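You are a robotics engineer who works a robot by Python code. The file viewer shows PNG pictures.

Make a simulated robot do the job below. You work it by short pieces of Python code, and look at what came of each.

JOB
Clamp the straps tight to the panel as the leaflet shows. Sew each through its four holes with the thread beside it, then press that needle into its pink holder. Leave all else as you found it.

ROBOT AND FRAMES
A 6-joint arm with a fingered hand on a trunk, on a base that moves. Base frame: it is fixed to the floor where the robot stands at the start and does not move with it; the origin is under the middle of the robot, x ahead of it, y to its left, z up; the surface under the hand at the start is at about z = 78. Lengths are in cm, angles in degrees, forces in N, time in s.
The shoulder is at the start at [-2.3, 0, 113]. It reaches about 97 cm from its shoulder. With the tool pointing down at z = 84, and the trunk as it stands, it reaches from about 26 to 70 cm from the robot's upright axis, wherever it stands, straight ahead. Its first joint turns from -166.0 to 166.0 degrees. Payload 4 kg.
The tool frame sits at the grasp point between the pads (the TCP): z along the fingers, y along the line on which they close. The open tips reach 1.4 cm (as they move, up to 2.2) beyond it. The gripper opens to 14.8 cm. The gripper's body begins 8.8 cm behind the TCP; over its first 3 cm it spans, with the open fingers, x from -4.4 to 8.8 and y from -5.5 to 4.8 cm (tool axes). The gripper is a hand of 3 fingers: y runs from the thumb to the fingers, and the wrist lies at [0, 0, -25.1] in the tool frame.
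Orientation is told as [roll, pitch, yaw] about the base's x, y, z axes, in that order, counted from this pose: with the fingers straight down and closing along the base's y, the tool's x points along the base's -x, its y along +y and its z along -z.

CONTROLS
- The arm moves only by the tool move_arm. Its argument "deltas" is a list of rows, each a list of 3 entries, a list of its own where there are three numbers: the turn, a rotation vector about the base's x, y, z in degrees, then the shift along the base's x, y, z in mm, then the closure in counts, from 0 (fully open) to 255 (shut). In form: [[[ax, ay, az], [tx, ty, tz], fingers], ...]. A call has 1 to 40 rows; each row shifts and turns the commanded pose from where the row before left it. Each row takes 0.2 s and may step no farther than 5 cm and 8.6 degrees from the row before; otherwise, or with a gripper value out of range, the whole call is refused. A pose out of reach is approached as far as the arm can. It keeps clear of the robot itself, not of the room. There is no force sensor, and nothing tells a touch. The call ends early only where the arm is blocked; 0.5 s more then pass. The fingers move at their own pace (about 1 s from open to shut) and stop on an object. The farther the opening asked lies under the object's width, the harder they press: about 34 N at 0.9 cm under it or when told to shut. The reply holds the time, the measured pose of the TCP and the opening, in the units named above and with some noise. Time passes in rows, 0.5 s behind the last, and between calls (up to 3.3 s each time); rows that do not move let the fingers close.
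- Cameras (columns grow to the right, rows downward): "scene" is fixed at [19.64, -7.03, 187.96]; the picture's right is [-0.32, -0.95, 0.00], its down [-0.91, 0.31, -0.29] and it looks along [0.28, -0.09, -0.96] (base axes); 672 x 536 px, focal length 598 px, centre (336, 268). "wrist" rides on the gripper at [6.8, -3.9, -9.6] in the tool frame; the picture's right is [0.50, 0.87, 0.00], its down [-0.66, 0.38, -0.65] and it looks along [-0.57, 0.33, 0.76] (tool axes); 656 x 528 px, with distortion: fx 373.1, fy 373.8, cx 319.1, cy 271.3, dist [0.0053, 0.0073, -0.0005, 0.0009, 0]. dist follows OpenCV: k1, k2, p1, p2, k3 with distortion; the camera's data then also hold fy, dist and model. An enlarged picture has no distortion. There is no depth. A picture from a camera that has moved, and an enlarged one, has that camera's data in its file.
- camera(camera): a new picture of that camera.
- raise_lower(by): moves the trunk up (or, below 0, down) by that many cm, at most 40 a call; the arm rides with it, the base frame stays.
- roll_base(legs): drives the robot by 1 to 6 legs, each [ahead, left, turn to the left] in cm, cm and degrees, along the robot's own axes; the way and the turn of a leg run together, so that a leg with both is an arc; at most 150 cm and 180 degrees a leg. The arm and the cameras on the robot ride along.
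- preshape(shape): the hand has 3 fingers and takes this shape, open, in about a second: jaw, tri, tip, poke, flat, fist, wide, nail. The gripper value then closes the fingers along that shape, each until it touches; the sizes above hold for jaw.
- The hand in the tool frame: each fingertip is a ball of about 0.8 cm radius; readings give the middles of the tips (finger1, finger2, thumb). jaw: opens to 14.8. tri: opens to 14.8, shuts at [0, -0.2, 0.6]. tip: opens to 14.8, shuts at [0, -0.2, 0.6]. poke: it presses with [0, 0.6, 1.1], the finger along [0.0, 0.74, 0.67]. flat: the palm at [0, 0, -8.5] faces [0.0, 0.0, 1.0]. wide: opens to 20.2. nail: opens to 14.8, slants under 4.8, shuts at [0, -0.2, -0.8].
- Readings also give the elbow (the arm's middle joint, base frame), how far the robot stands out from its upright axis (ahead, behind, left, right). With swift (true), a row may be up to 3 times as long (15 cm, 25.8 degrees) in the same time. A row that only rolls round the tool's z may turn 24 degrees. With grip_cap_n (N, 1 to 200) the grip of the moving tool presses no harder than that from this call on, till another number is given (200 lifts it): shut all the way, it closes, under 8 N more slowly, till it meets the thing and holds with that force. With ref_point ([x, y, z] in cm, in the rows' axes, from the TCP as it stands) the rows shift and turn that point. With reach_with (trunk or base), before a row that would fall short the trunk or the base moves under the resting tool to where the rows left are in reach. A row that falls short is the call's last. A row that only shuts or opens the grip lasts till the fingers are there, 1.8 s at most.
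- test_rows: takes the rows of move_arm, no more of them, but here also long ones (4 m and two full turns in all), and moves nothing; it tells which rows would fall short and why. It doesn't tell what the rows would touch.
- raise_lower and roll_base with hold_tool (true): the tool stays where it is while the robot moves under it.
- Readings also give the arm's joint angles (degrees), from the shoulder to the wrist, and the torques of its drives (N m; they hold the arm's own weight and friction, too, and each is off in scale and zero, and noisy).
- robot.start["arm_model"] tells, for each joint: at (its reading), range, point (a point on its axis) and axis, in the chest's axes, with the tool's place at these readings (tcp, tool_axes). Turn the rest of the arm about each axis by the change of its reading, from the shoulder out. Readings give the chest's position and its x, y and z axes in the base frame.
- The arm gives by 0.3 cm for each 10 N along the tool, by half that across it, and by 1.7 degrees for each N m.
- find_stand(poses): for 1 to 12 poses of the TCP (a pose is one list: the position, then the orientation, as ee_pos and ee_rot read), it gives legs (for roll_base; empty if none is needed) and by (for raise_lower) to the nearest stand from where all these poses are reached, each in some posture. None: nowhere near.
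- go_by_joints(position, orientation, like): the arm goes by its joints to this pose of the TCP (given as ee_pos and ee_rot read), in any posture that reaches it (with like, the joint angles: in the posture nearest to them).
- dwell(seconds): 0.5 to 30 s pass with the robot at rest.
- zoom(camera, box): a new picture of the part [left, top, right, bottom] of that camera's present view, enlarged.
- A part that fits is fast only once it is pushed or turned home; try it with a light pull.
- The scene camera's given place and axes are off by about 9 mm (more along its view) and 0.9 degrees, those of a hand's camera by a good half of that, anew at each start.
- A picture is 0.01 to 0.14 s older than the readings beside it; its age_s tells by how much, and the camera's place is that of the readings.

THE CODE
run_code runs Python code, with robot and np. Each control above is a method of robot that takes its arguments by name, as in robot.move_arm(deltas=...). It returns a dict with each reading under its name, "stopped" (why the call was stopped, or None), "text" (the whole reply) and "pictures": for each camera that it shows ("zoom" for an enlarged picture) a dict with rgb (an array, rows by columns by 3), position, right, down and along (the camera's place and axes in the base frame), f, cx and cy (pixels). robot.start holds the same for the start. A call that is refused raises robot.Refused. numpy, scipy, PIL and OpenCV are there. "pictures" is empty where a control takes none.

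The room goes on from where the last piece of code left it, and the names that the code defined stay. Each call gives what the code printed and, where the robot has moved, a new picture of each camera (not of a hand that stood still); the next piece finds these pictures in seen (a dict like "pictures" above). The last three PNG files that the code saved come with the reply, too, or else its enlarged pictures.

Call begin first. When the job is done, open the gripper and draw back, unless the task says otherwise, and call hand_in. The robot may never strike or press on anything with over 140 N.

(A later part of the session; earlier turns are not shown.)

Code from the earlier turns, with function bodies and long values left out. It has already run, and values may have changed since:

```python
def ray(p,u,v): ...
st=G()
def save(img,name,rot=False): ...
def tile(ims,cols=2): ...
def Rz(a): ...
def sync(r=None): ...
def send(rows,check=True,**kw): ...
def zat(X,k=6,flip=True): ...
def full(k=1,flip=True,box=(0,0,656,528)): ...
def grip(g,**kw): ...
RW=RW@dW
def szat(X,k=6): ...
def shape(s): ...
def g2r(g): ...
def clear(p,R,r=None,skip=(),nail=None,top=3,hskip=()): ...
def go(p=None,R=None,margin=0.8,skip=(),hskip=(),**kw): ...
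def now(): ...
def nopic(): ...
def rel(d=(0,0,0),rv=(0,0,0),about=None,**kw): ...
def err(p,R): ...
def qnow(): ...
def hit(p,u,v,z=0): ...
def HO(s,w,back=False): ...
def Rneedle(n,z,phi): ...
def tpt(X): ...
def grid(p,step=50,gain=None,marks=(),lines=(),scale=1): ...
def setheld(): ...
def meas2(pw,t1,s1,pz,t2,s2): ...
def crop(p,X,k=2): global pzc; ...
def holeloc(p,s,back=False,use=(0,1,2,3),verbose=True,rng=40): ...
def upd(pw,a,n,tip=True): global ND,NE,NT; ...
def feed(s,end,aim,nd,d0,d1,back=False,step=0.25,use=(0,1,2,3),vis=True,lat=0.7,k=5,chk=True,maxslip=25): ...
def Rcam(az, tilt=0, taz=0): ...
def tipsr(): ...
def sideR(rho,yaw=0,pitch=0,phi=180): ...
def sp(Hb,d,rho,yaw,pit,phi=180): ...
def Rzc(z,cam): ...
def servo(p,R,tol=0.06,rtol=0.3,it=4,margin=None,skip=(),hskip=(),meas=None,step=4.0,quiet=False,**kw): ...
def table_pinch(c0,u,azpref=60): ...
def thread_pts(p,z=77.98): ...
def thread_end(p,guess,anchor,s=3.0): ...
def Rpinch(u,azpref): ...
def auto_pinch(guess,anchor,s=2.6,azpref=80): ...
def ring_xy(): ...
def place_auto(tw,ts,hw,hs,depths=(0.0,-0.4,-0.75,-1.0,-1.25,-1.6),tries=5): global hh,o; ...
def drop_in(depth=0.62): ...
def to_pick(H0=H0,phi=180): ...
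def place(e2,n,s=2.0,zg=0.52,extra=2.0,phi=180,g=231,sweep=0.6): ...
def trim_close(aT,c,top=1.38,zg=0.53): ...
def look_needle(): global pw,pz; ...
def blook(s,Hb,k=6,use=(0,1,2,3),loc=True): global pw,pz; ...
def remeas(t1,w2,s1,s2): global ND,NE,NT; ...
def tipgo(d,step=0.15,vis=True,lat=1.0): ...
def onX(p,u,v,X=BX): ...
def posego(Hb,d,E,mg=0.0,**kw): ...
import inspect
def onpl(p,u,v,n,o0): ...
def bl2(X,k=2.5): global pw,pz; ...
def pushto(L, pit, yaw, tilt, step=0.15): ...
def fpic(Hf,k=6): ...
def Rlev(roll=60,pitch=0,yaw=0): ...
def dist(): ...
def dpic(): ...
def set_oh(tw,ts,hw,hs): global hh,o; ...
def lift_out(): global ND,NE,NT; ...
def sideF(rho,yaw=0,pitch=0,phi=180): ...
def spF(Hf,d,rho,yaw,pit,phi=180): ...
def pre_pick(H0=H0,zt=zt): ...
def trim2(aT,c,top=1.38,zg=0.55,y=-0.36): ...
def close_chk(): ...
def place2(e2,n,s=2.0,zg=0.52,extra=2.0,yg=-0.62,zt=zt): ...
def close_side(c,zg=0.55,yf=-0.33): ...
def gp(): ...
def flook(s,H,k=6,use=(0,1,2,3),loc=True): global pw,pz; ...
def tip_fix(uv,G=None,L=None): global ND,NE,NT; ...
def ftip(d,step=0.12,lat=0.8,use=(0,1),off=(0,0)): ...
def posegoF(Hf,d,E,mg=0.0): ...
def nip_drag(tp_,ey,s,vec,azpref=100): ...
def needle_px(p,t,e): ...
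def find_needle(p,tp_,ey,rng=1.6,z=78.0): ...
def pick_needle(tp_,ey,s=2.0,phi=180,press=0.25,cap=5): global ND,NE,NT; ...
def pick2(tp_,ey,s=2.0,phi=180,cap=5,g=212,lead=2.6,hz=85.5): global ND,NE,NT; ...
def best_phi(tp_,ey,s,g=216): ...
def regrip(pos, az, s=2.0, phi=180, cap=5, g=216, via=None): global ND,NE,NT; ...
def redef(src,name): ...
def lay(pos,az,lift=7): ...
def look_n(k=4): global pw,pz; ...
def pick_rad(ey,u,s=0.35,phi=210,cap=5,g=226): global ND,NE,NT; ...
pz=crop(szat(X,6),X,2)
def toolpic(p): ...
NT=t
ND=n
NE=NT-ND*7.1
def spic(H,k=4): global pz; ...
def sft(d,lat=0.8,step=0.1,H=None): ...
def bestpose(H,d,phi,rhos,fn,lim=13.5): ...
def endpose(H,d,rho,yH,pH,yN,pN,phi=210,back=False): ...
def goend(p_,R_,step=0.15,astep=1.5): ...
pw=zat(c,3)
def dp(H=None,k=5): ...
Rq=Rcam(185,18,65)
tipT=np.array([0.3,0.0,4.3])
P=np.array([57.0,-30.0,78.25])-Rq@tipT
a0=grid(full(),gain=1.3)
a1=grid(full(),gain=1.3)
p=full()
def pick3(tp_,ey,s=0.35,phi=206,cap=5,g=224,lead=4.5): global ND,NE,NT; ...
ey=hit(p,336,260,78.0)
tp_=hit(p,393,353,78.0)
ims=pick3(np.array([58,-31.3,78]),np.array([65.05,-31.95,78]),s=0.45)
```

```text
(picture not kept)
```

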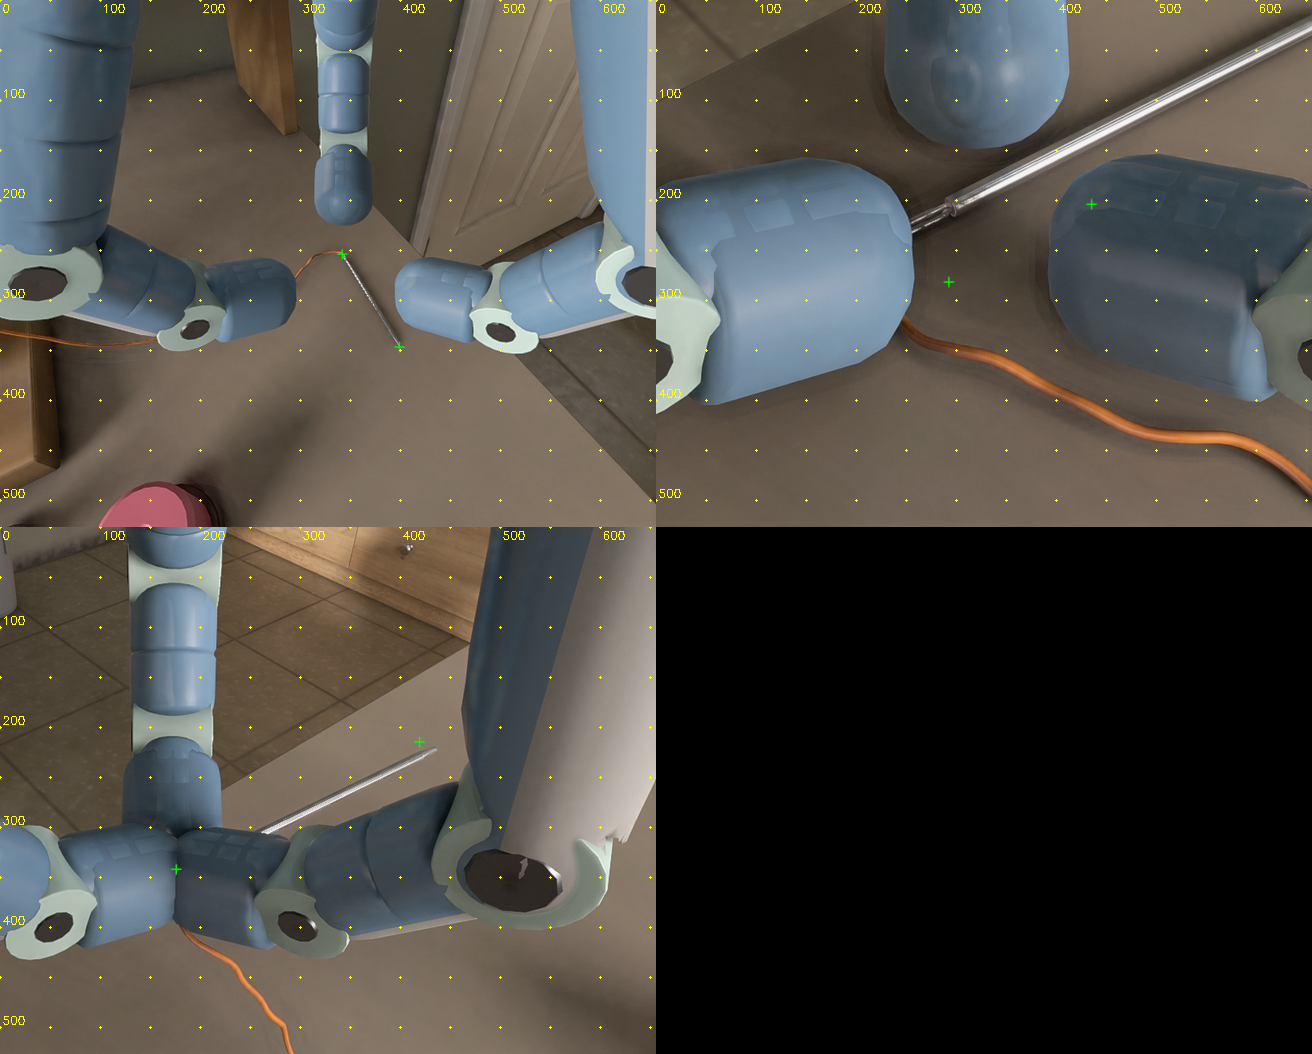

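```python
go([62,-30,86],quiet=True,margin=0.2,step=1.2); go([63,-28,99],quiet=True,step=1.5); go([67,-27,101],sideR(50,0,0,210)[0],quiet=True,step=1.5,astep=6); now(); print(tipsr(),qnow().round(0)); look_n(3)
Hb=HO('R','UO',back=True)
```

```text
([0.71, 0.73, 0.48], [-0.73, -0.57, -0.67]) [36. 53. 66. 42. 92. 17.]
at 8058 s; pictures: scene, wrist, z.png, a.png
```

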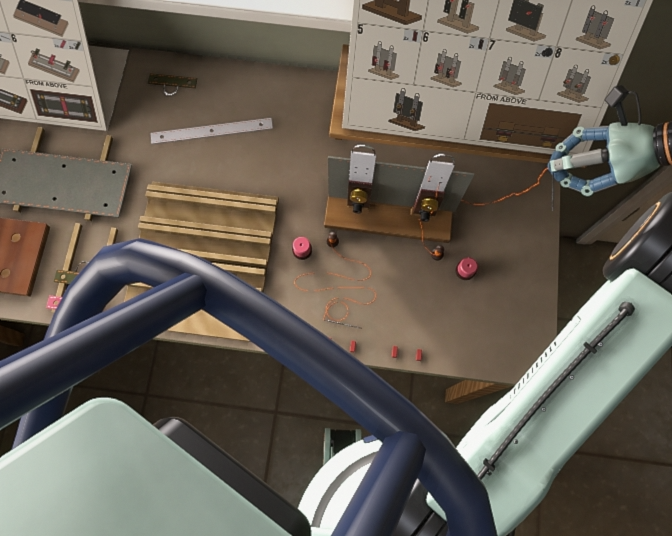

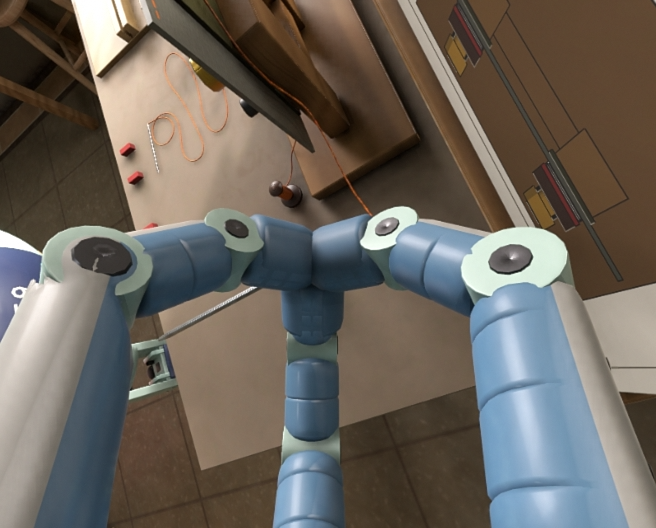

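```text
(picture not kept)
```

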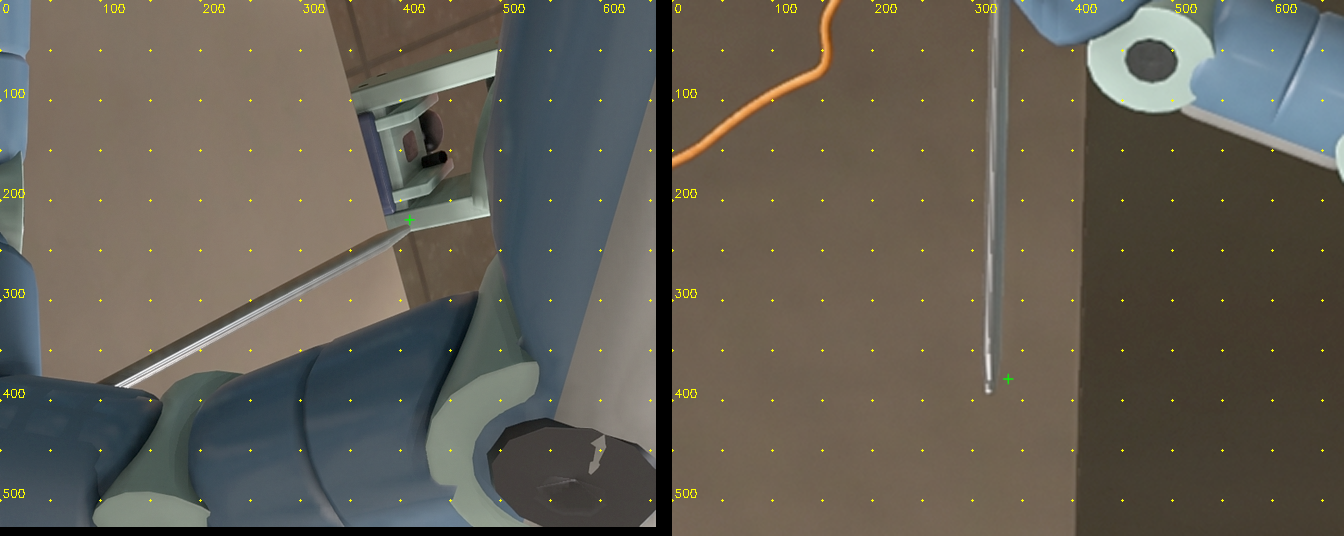

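```python
a,n=meas2(pw,(410,228),(115,383),pz,(317,392),(327,20)); upd(pw,a,n); print(NE.round(2))
for rho in (0,15,30,45):
    print(rho,[clear(*sp(Hb,-0.5,rho,0,pit,210),r=0.75,top=1,hskip=('held',))[0] for pit in (-8,-3,2)], max((clear(*endpose(Hb,5.2,rho,yH,pH,yH*0.7,8,back=True),r=0.75,top=1,hskip=('held',))[0]+(yH,pH) for yH in (-10,-5,0,5,10) for pH in (10,16))))
p_,R_=sp(Hb,-0.55,25,0,-4,210); go([p_[0]+0.2,-26,103],R_,quiet=True,step=1.2,margin=0.0,astep=5); go([p_[0]+0.2,-17,101],R_,quiet=True,step=1.2,margin=0.0); go(p_+[0.2,-1,0],R_,quiet=True,step=1,margin=0.0,hskip=()); servo(p_-[0.05,-0.06,0.07],R_,step=0.4,it=2); print(tipsr()); blook('R',Hb,k=5,use=(0,1,2,3))
```

```text
end [ 59.668 -27.116 100.812] [0.013, 0.013] dir [-1.    -0.004 -0.002] | tool [-6.52 -3.16  0.03] [-0.898 -0.439  0.001]
[-0.14 -0.04  0.02]
0 [(1.41, 'leaflet', 'f11'), (0.53, 'leaflet', 'f11'), (-0.27, 'leaflet', 'f11')] (0.33, 'GR', 'f2tip', 0, 16)
15 [(1.26, 'leaflet', 'f11'), (0.4, 'leaflet', 'f11'), (-0.39, 'leaflet', 'f11')] (0.39, 'GR', 'th2', 10, 16)
30 [(0.97, 'leaflet', 'f11'), (0.15, 'leaflet', 'f11'), (-0.6, 'leaflet', 'f11')] (0.27, 'PJ', 'f21', 10, 16)
45 [(0.55, 'leaflet', 'f11'), (-0.21, 'leaflet', 'f11'), (-0.9, 'leaflet', 'f11')] (-0.05, 'PJ', 'f21', 10, 16)
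servo 2 at [ 72.22 -10.13  99.72] err [0.04 0.03 0.13] [ 0.32 -0.07 -0.3 ] w 0.0
([0.71, 0.73, 0.48], [-0.73, -0.57, -0.67])
holeloc [ 0.056 -0.172  0.036] score 0.038 (16, 16)
tip-hole [ 0.52 -0.18 -0.1 ]
at 8072 s; pictures: scene, wrist, z.png, a.png
```

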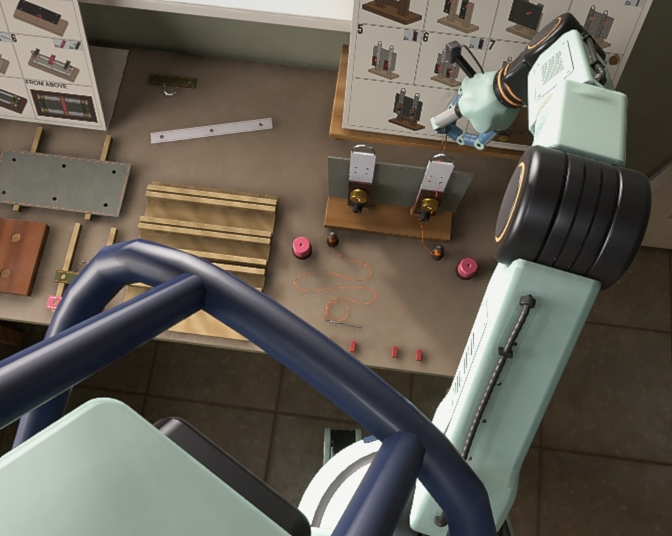

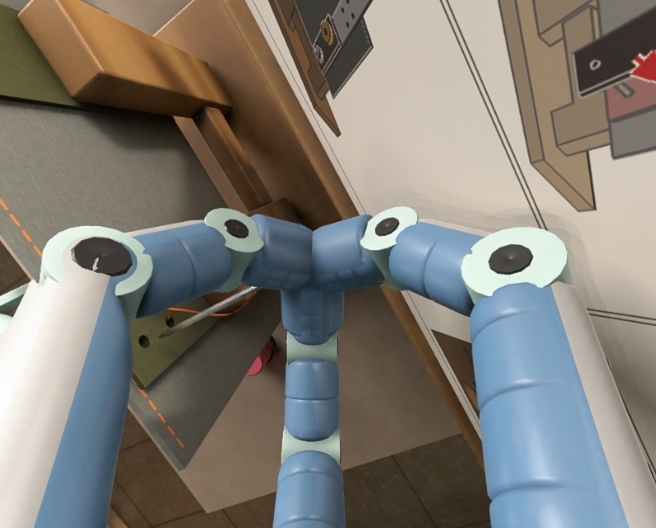

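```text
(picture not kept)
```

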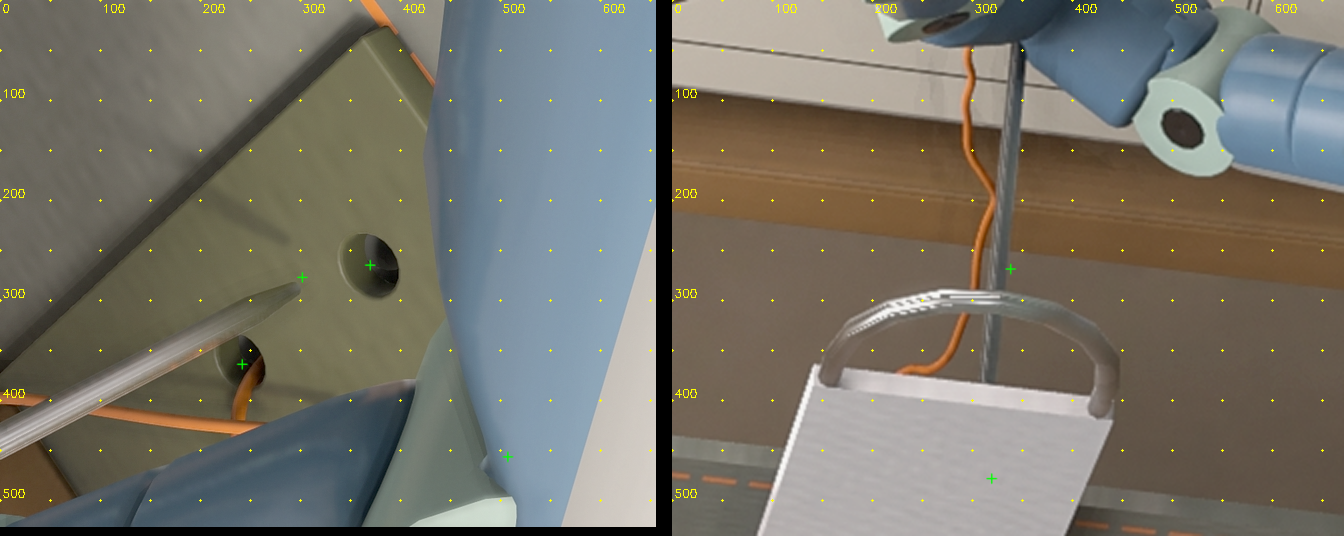

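```python
tT,dT=remeas((299,286),(0,445),(316,380),(346,50)); NT=tT; ND=(tT-np.array([-0.14,-0.04,-0.05])); ND/=np.linalg.norm(ND); NE=NT-ND*7.1; setheld(); print(ND.round(3))
def btip(d,step=0.12,lat=0.8,use=(0,1,2,3),H=None):
    H=Hb if H is None else H; nd=st.tR@ND; aim=H+np.array([-0.3,0,0])+nd*(d-0.3); e=aim-(st.tp+feed.off+st.tR@NT); ax=nd*(e@nd); rel(ax+(e-ax)*lat,step=step); now()
    p=zat(H+[0.3,0,0],5); q=holeloc(p,'R' if H[1]<-3 else 'L',True,use=use,verbose=False); o_=q['tp']-st.tp
    if np.linalg.norm(o_-feed.off)<0.15: feed.off=o_
    T=lambda v:q['tp']+q['tR']@v
    print('d',d,(st.tp+feed.off+st.tR@NT-H).round(2),o_.round(2),tipsr()); return grid(q,gain=1.6,marks=[T(NT),T(NT-ND*1.5),T(NT-ND*2.2)])[110:440,160:490]
ims=[btip(d) for d in (-0.35,-0.2,0.0)]; nopic(); save(tile(ims,4),'a.png')
```

```text
tip [ 84.01  -7.48 119.53] dir [-0.919  0.057  0.391] tool [ 16.31  -3.64 -16.05] [-0.692 -0.611 -0.384] at grip [  0.   -18.05 -25.1 ] planes 0
[ 0.708 -0.155 -0.689]
STOPPED/SHORT: None 2.017640013581254
t: 8091.5
ee_pos: [55.89, -39.79, 93.98]
ee_rot: [-21.8, 12.6, 176.7]
grip_width: 0.0
shape: nail
fingertips: [[0.61, 0.36, -0.62], [-0.6, 0.62, -0.61], [0.01, -0.46, -0.74]]
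joint angles: [14.4, 38.1, 0.0, 95.3, 35.3, 50.0, 27.3]
joint torques: [4.06, 9.42, -0.8, 18.84, -9.98, 3.72, -1.04]
elbow: [30.11, -32.52, 140.16]
joints allow a turn about the tool's z of: [150.0, -190.0]
trunk travel left (down, up): [-30.2, 1.4]
robot x, y, heading: [8.41, -16.28, -23.8]
stands out: [59.3, 26.0, 35.9, 26.0]
chest position: [4.93, -14.13, 115.9]
chest axes: [[0.9097, -0.4036, -0.0973], [0.4054, 0.9141, -0.0011], [0.0894, -0.0384, 0.9953]]
Traceback (most recent call last):
  File "code39", line 12, in rel
    kw.setdefault('quiet',True); return mv(p+d,Q@R,**kw)
                                        ~~^^^^^^^^^^^^^^
  File "code12", line 3, in mv
    return move(None if pW is None else w2b(pW), None if RWt is None else RW@RWt, **kw)
  File "code6", line 18, in move
    r=send(rows_to(st.p,st.R,p,R,g,step,astep,n),**kw)
  File "code18", line 19, in send
    raise RuntimeError('stopped')
RuntimeError: stopped
at 8092 s; pictures: scene, wrist
```

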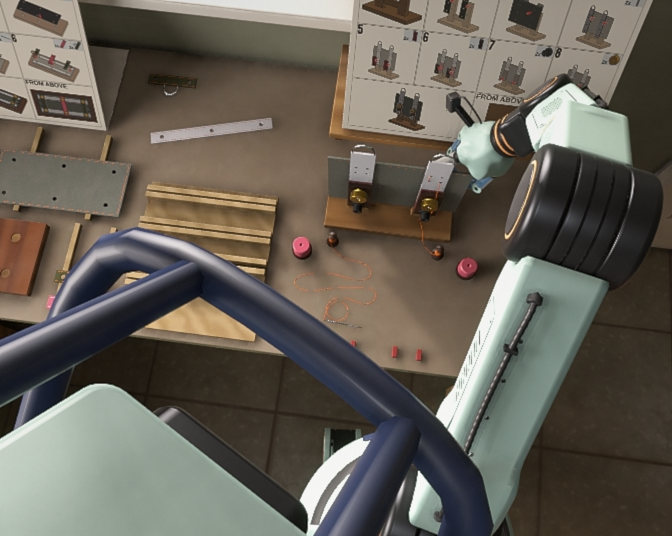

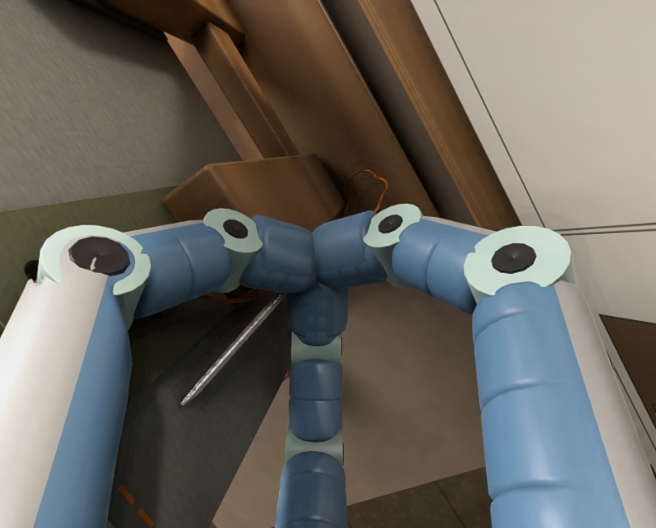

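```python
print('torque-force now',st.last['joint torques'])
back=np.array([4.6,1.3,5.7]); back/=np.linalg.norm(back)
r=robot.move_arm(deltas=[[[0,0,0],list(RW@back*9),255]]*6); print(r['stopped'],r['ee_pos'],r['joint torques']); sync(r); st.last=r
r=robot.dwell(seconds=0.6); sync(r); now(); print(st.tp.round(2),tipsr())
NT=Rz(206)@np.array([7.2,0,0]); ND=NT/7.2; NE=NT-ND*7.1; st.held=None
nopic(); save(tile([grid(full(),gain=1.4),grid(szat(np.array([63,-7,96]),4),gain=1.2,marks=[HO(s,h) for s in 'LR' for h in('UO','UI','LO','LI')])]),'a.png')
```

```text
torque-force now [4.06, 9.42, -0.8, 18.84, -9.98, 3.72, -1.04]
None [57.73, -39.7, 96.55] [-0.53, -21.99, -1.41, -4.13, 0.44, -0.06, -0.1]
[ 69.09 -10.37  96.51] ([0.83, 0.76, 0.51], [-0.48, -0.64, -0.68])
at 8099 s; pictures: scene, wrist, z.png, a.png
```

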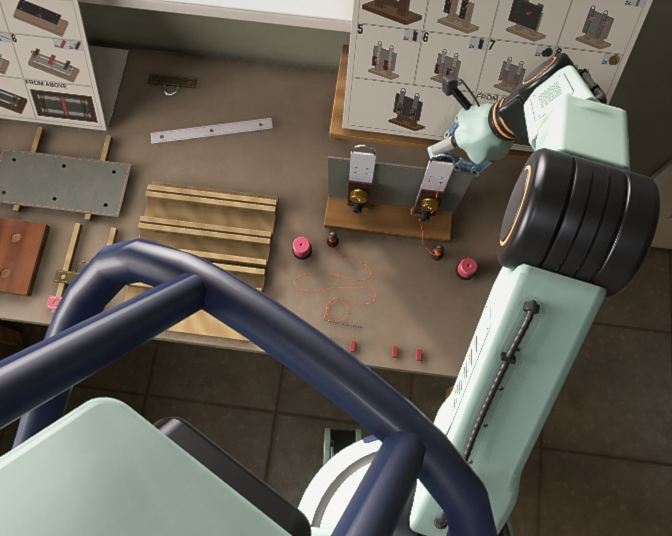

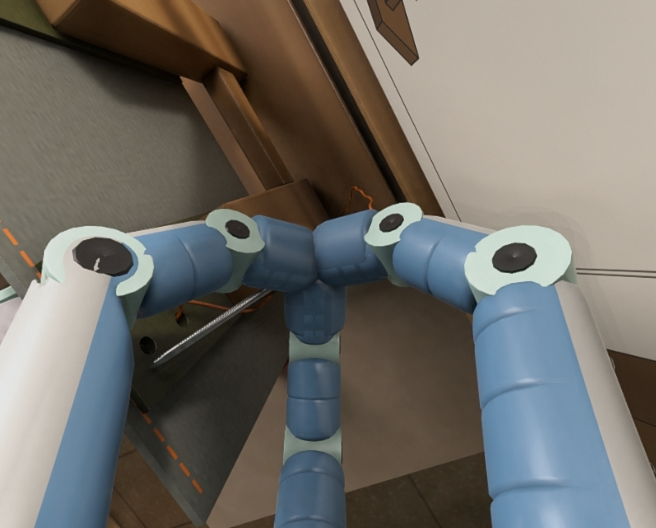

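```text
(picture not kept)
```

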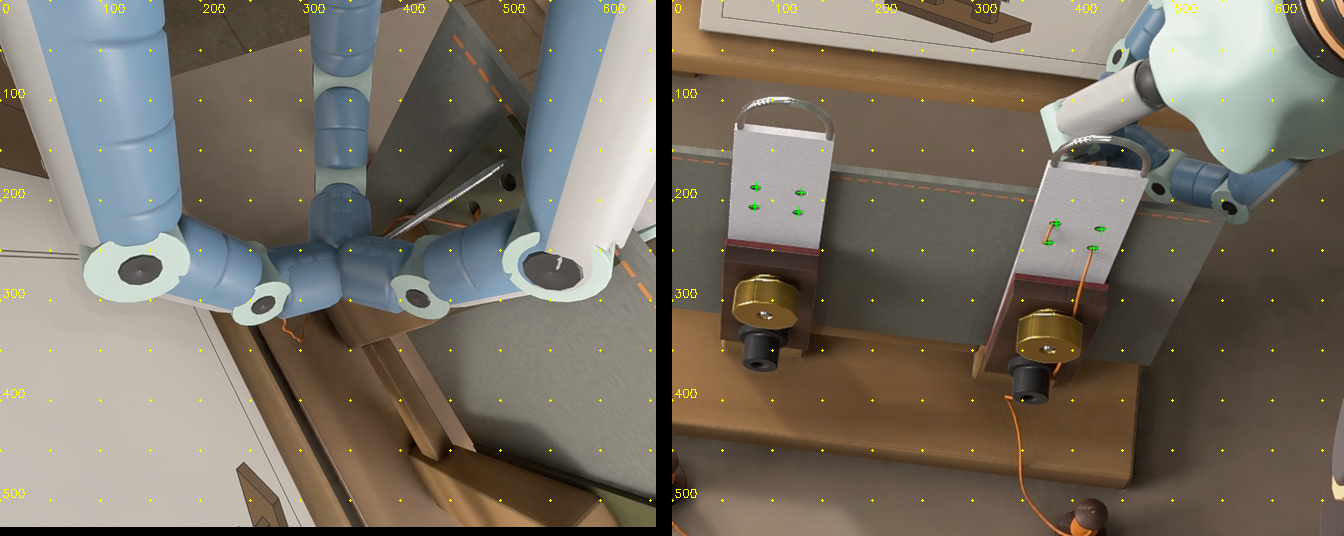

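```python
rel([1.2,0,1.8],step=0.4); now(); print(tipsr(),clear(st.tp,st.tR,r=0.75,top=1)); rel([0.3,-8,1.2],step=0.8); rel([-2.5,-8,1],step=1); rel([0,0,0],[25,0,0],astep=4); now(); print(tipsr(),st.tp.round(1))
X=tpt(NT*0.5); pw=zat(X,2); pz=crop(szat(X,6),X,1); nopic(); save(tile([grid(pw,gain=1.3),grid(pz,gain=1.3,marks=[st.tp])]),'a.png')
```

```text
([0.83, 0.76, 0.51], [-0.48, -0.64, -0.68]) [(1.5, 'leaflet', 'f11')]
([0.83, 0.76, 0.51], [-0.48, -0.59, -0.68]) [ 68.1 -26.6 100.7]
at 8113 s; pictures: scene, wrist, z.png, a.png
```

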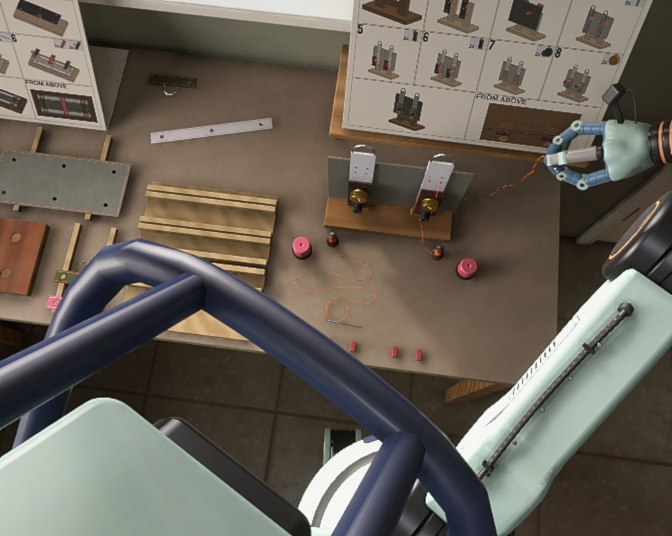

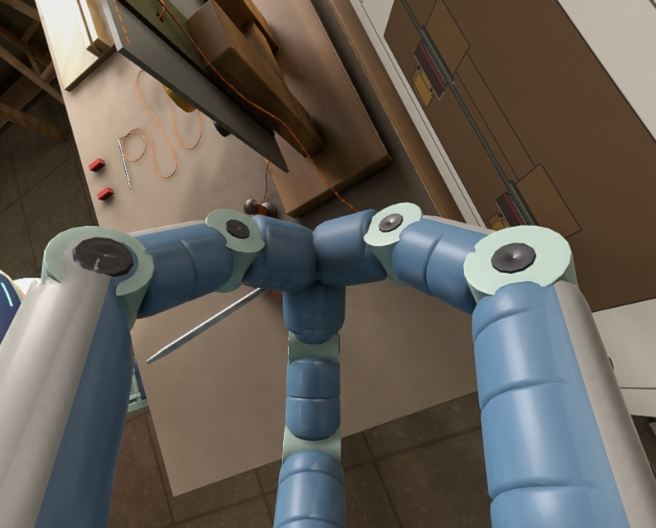

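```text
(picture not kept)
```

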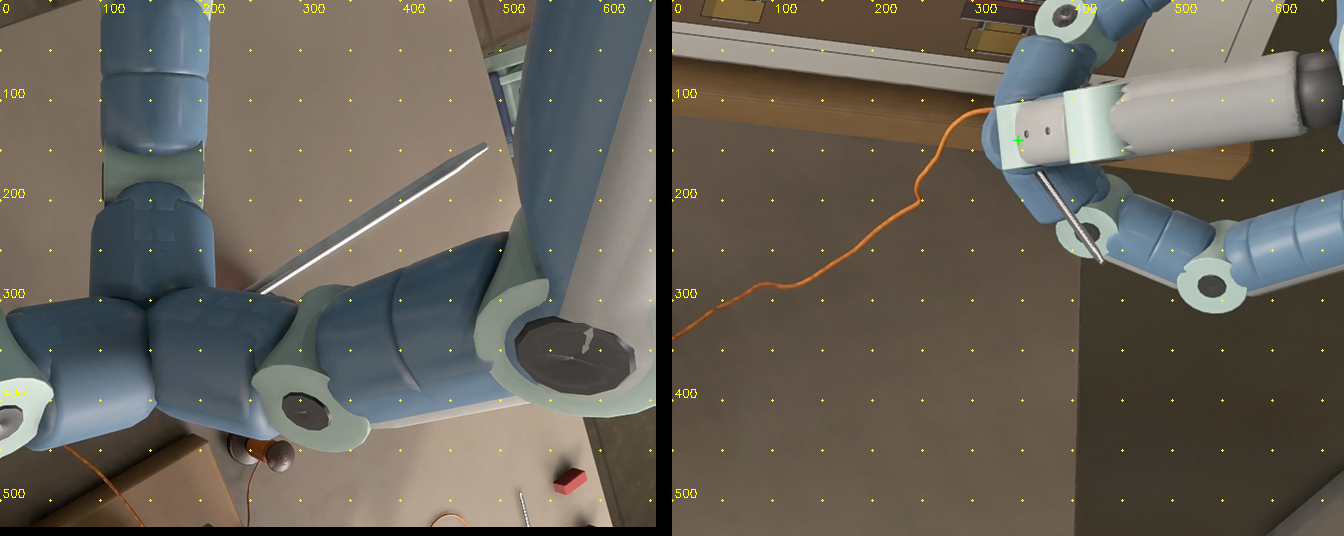

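```python
Rq=Rneedle(Rz(232)@np.array([1.,0,0]),[0,0,-1],206); go([63,-26,96],Rq,quiet=True,step=1.5,astep=6); go([62,-25,79],Rq,quiet=True,step=1.8,margin=0.3); now(); rel([-0.5,-0.6,78.3-st.tp[2]],step=0.4); now(); e0=st.tp.copy()
grip(200,grip_cap_n=5); rel([0,0,7],step=2); u=Rz(232)@np.array([1.,0,0]); go(np.r_[(e0+u*3)[:2],86],Rcam(130),quiet=True); now(); p=full(); e0[2]=78; tp_,ey=find_needle(p,e0+u*7.1,e0,rng=2); nopic(); save(grid(p,gain=1.3,marks=[tp_,ey]),'a.png')
```

```text
needle tip [ 56.93 -28.99  78.  ] eye [ 62.72 -24.89  78.  ] score 23.3
at 8129 s; pictures: scene, wrist, z.png, a.png
```

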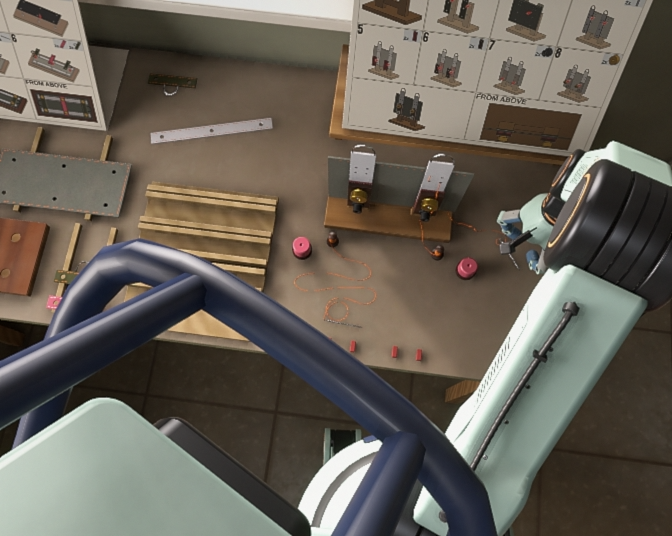

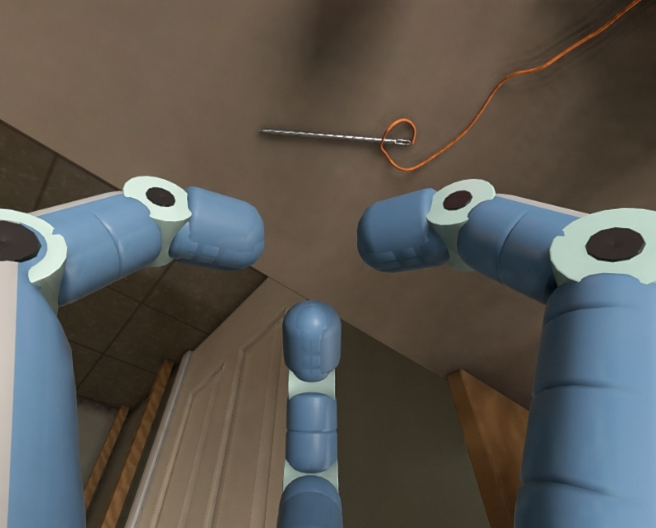

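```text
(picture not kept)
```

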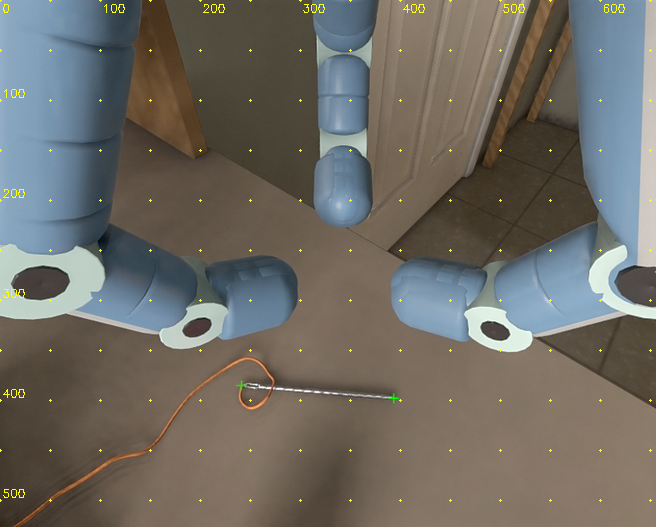

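```python
ph=best_phi(tp_,ey,4.8); print(ph); ims=pick2(tp_,ey,s=4.8,phi=ph,g=216)[1:]
tp_,ey=lay([59.0,-27.0],208); u=(tp_-ey)/7.1; go(np.r_[(ey+u*3)[:2],86],Rcam(120),quiet=True); grip(200); now(); p=full(); tp_,ey=find_needle(p,tp_,ey,rng=2); nopic(); save(tile(ims+[grid(p,gain=1.3,marks=[tp_,ey])]),'a.png')
```

```text
240
needle tip [ 56.83 -29.06  78.  ] eye [ 62.63 -24.95  78.  ] score 23.9
needle tip [ 56.87 -29.01  78.  ] eye [ 62.66 -24.9   78.  ] score 25.4
v [-0.007  0.01   0.   ]
(3.21, 'holdR', 'f11')
[ 58.54 -27.53  78.06] [-0.06 -0.05  0.06] ([0.83, 0.93, 0.71], [-0.79, -0.82, -0.88])
([0.8, 0.94, 0.74], [-0.85, -0.79, -0.77])
needle tip [ 53.92 -31.42  78.  ] eye [ 60.2  -28.11  78.  ] score 24.7
at 8153 s; pictures: scene, wrist, z.png, a.png
```

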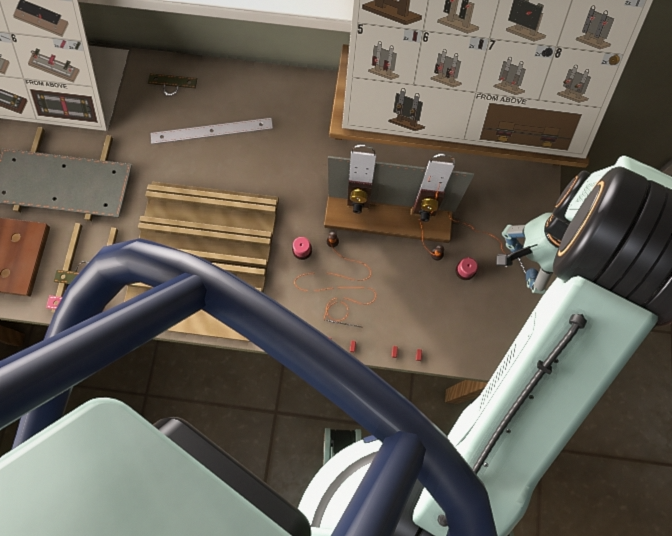

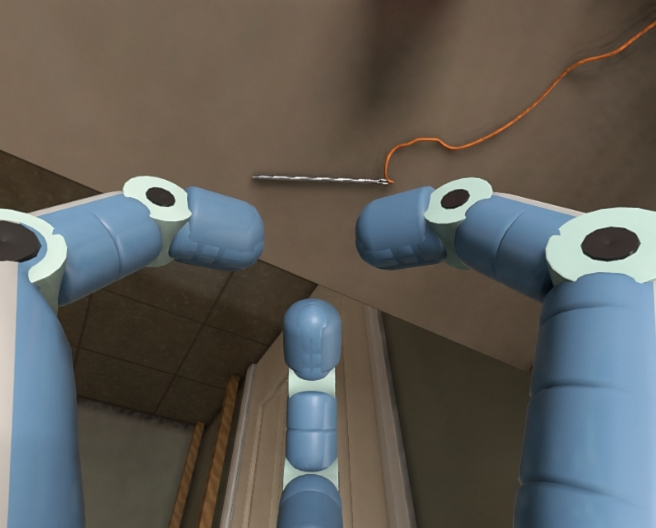

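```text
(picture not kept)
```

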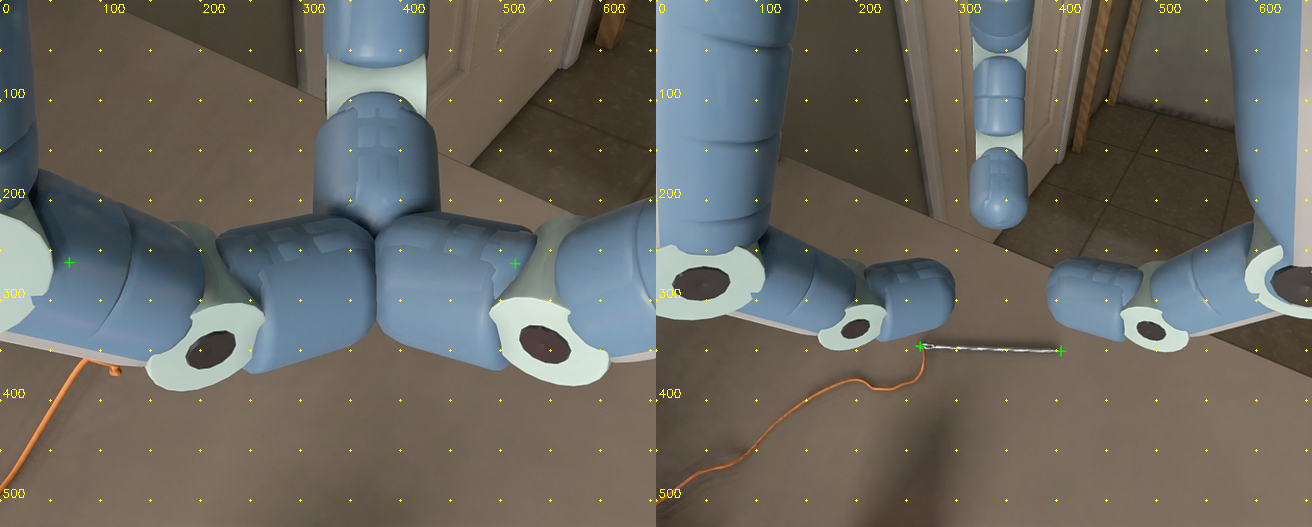

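```python
ims=pick3(tp_,ey,s=0.6); b=tile(ims[1:],2)
go([62,-28,88],quiet=True,margin=0.2,step=1.2); go([63,-28,99],quiet=True,step=1.5); go([67,-27,101],sideR(50,0,0,210)[0],quiet=True,step=1.5,astep=6); now(); print(tipsr(),qnow().round(0)); look_n(3); save(b,'b.png')
```

```text
needle tip [ 55.12 -32.52  78.  ] eye [ 61.53 -29.48  78.  ] score 20.8
needle tip [ 55.66 -33.04  78.  ] eye [ 62.11 -30.07  78.  ] score 20.0
v [ 0.149 -0.323  0.   ]
(4.08, 'legR', 'f11')
[ 0.1  -0.01  0.06]
([0.85, 0.54, 0.94], [-0.79, -0.78, -0.79])
([0.85, 0.54, 0.94], [-0.79, -0.78, -0.79]) [36. 53. 66. 42. 92. 17.]
at 8177 s; pictures: scene, wrist, z.png, a.png, b.png
```

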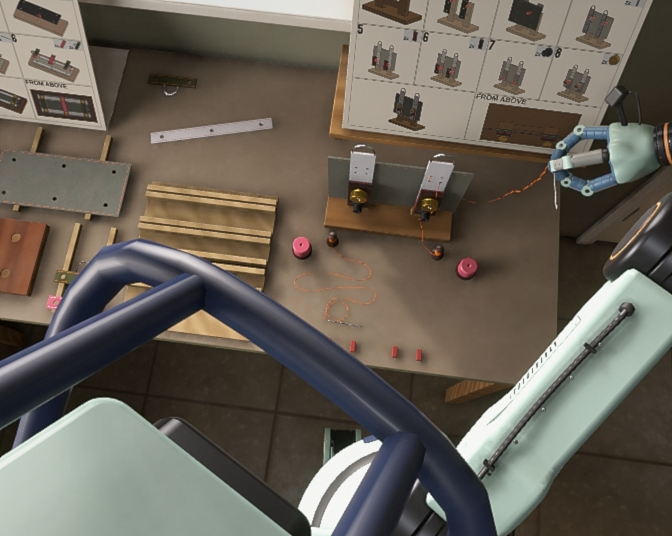

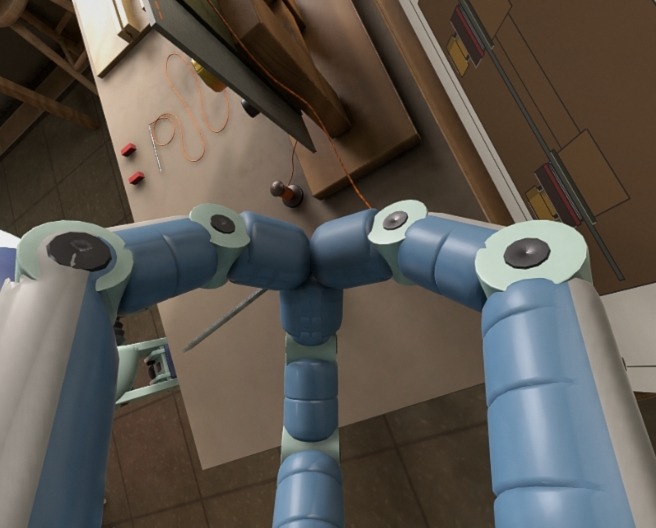

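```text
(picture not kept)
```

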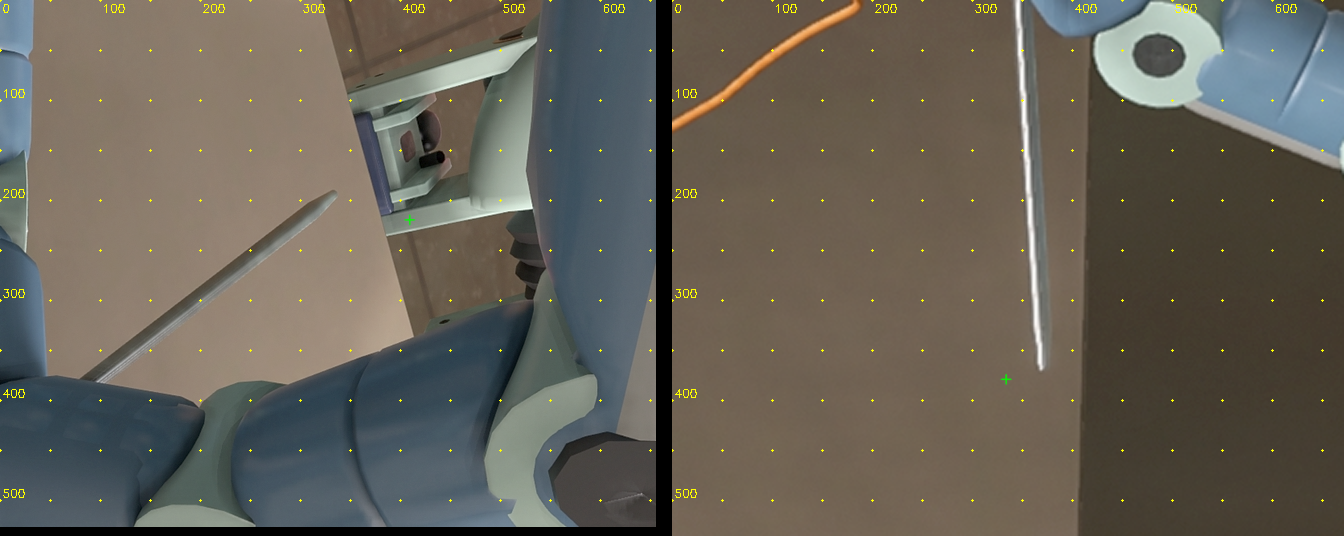

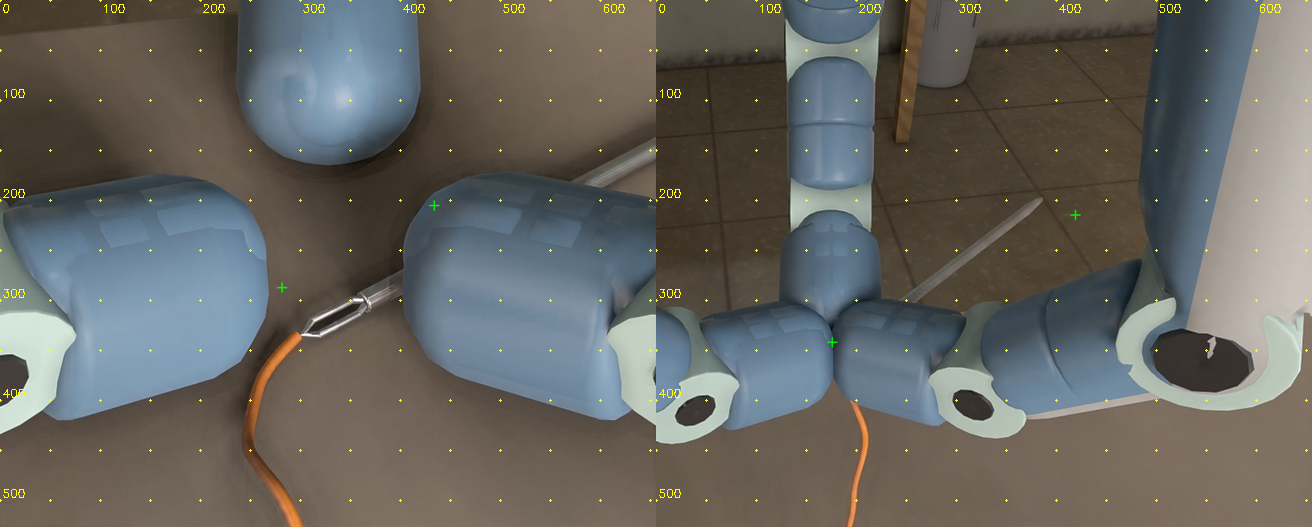

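```python
a,n=meas2(pw,(336,193),(90,381),pz,(371,370),(352,20)); upd(pw,a,n); print(NE.round(2),NT.round(2)); assert 5.5<np.linalg.norm(NT)<7.6
for f in (btip,ftip,sft): redef(inspect.getsource(f).replace("ax=nd*(e@nd);","assert np.linalg.norm(e)<1.2,e; ax=nd*(e@nd);"),f.__name__+'_v2')
for rho in (0,15,30):
    print(rho,[clear(*sp(Hb,-0.5,rho,0,pit,210),r=0.75,top=1,hskip=('held',))[0] for pit in (-8,-3,2)], max((clear(*endpose(Hb,5.2,rho,yH,pH,np.clip(yH,-10,10)*0.8,8,back=True),r=0.75,top=1,hskip=('held',))[0]+(yH,pH) for yH in (-15,-10,-5,0,5,10,15,20) for pH in (10,16))))
p_,R_=sp(Hb,-0.6,20,0,-4,210); go([p_[0]+0.2,-26,103],R_,quiet=True,step=1.2,margin=0.0,astep=5); go([p_[0]+0.2,-17,101],R_,quiet=True,step=1.2,margin=0.0); go(p_+[0.2,-1,0],R_,quiet=True,step=1,margin=0.0); servo(p_-[0.05,-0.1,0.05],R_,step=0.4,it=2); print(tipsr()); blook('R',Hb,k=5,use=(0,1,2,3))
```

```text
end [ 60.184 -27.801 100.549] [0.038, 0.038] dir [-0.986 -0.119 -0.114] | tool [-6.35 -2.14 -0.31] [-0.958 -0.287 -0.016]
[ 0.45 -0.11 -0.2 ] [-6.35 -2.14 -0.31]
0 [(1.94, 'leaflet', 'f11'), (1.1, 'leaflet', 'f11'), (0.33, 'leaflet', 'f11')] (-0.24, 'GR', 'th2', 10, 16)
15 [(1.64, 'leaflet', 'f11'), (0.85, 'leaflet', 'f11'), (0.12, 'leaflet', 'f11')] (-0.16, 'GR', 'th2', 20, 16)
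30 [(1.22, 'leaflet', 'f11'), (0.49, 'leaflet', 'f11'), (-0.18, 'leaflet', 'f11')] (-0.04, 'GR', 'f2tip', 20, 16)
servo 2 at [ 71.87 -10.17  99.4 ] err [-0.09 -0.05  0.14] [0.15 0.03 0.04] w 0.0
([0.85, 0.54, 0.94], [-0.79, -0.78, -0.79])
holeloc [ 0.009 -0.173  0.025] score 0.071 (15, 15)
tip-hole [ 0.65 -0.02 -0.1 ]
at 8191 s; pictures: scene, wrist, z.png, a.png
```

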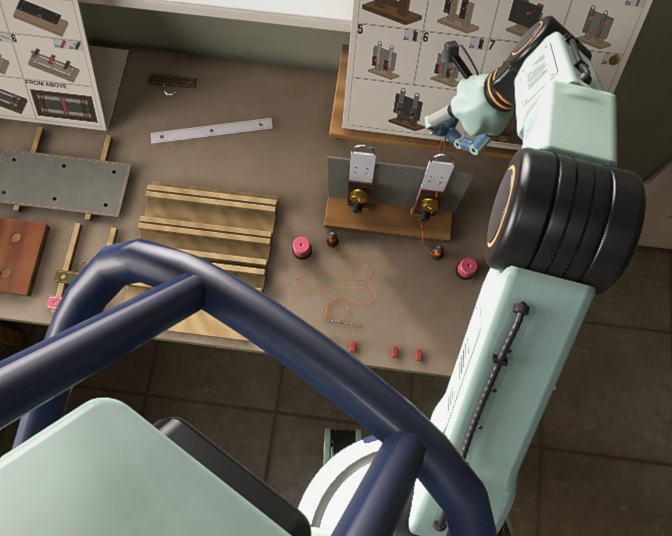

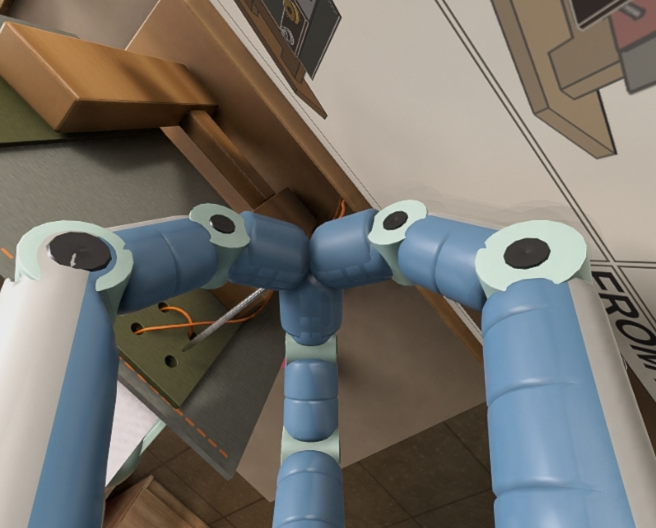

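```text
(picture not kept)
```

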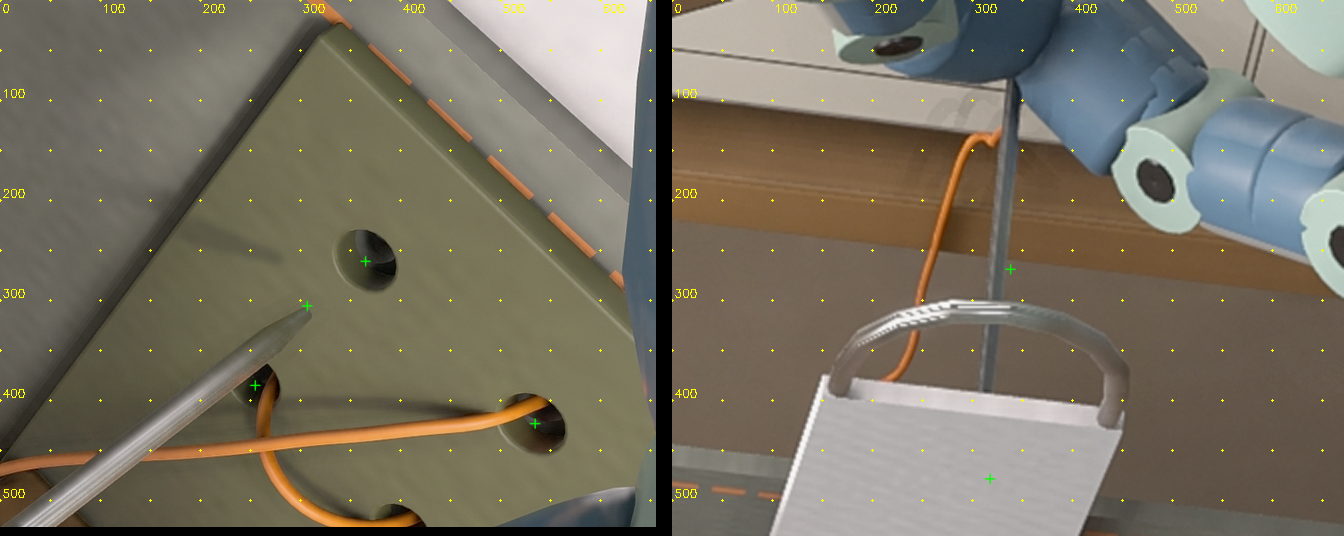

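```python
def tip_ray(uv,toward=0.0):
    global NT,NE,ND
    o_,r=ray(pw,*uv); o_=pw['tR'].T@(o_-pw['tp']); r=pw['tR'].T@r; t=o_+r*((NT-o_)@r-toward); assert np.linalg.norm(t-NT)<0.8; G=NT-ND*6.6; NT=t; ND=(t-G)/np.linalg.norm(t-G); NE=NT-ND*7.1; setheld(); print(NT.round(2))
tip_ray((309,313),0.1)
ims=[btip(d) for d in (-0.35,-0.15,0.05,0.3)]; nopic(); save(tile(ims,4),'a.png')
```

```text
[-6.24 -2.19 -0.33]
d -0.35 [ 0.28 -0.    0.07] [-0.05 -0.22  0.06] ([0.85, 0.54, 0.94], [-0.79, -0.78, -0.79])
d -0.15 [ 0.02 -0.02  0.05] [ 0.05 -0.11  0.04] ([0.85, 0.54, 0.94], [-0.79, -0.78, -0.79])
d 0.05 [-0.01  0.07  0.03] [ 0.05 -0.13  0.04] ([0.85, 0.54, 0.94], [-0.79, -0.78, -0.79])
d 0.3 [-0.18  0.06  0.1 ] [ 0.08 -0.04  0.03] ([0.85, 0.54, 0.94], [-0.79, -0.78, -0.79])
at 8202 s; pictures: scene, wrist, z.png, a.png
```

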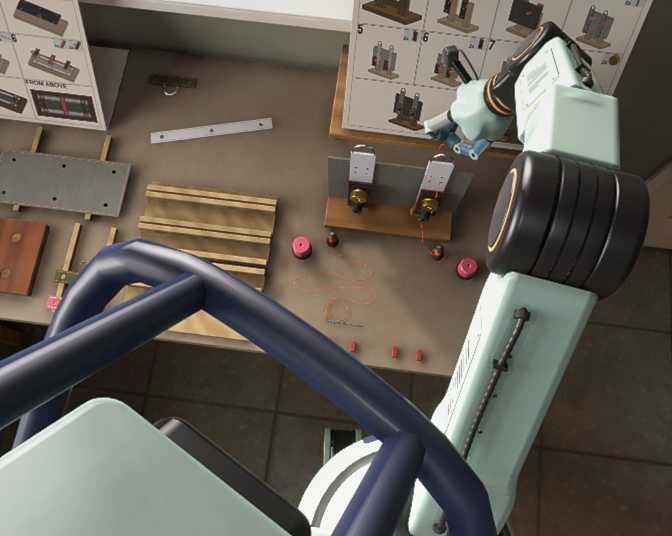

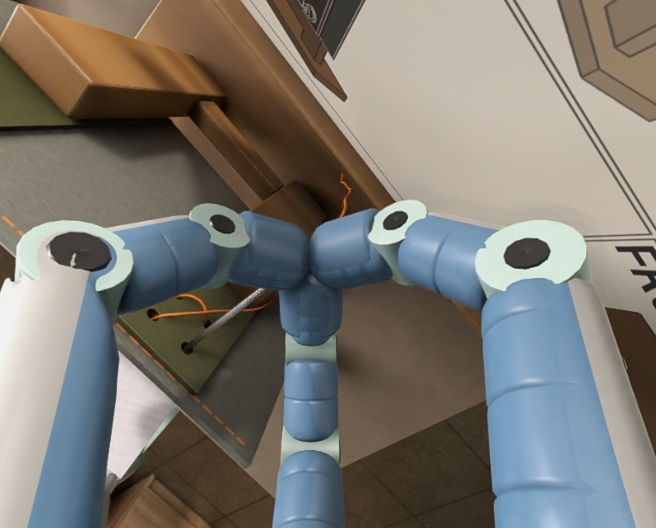

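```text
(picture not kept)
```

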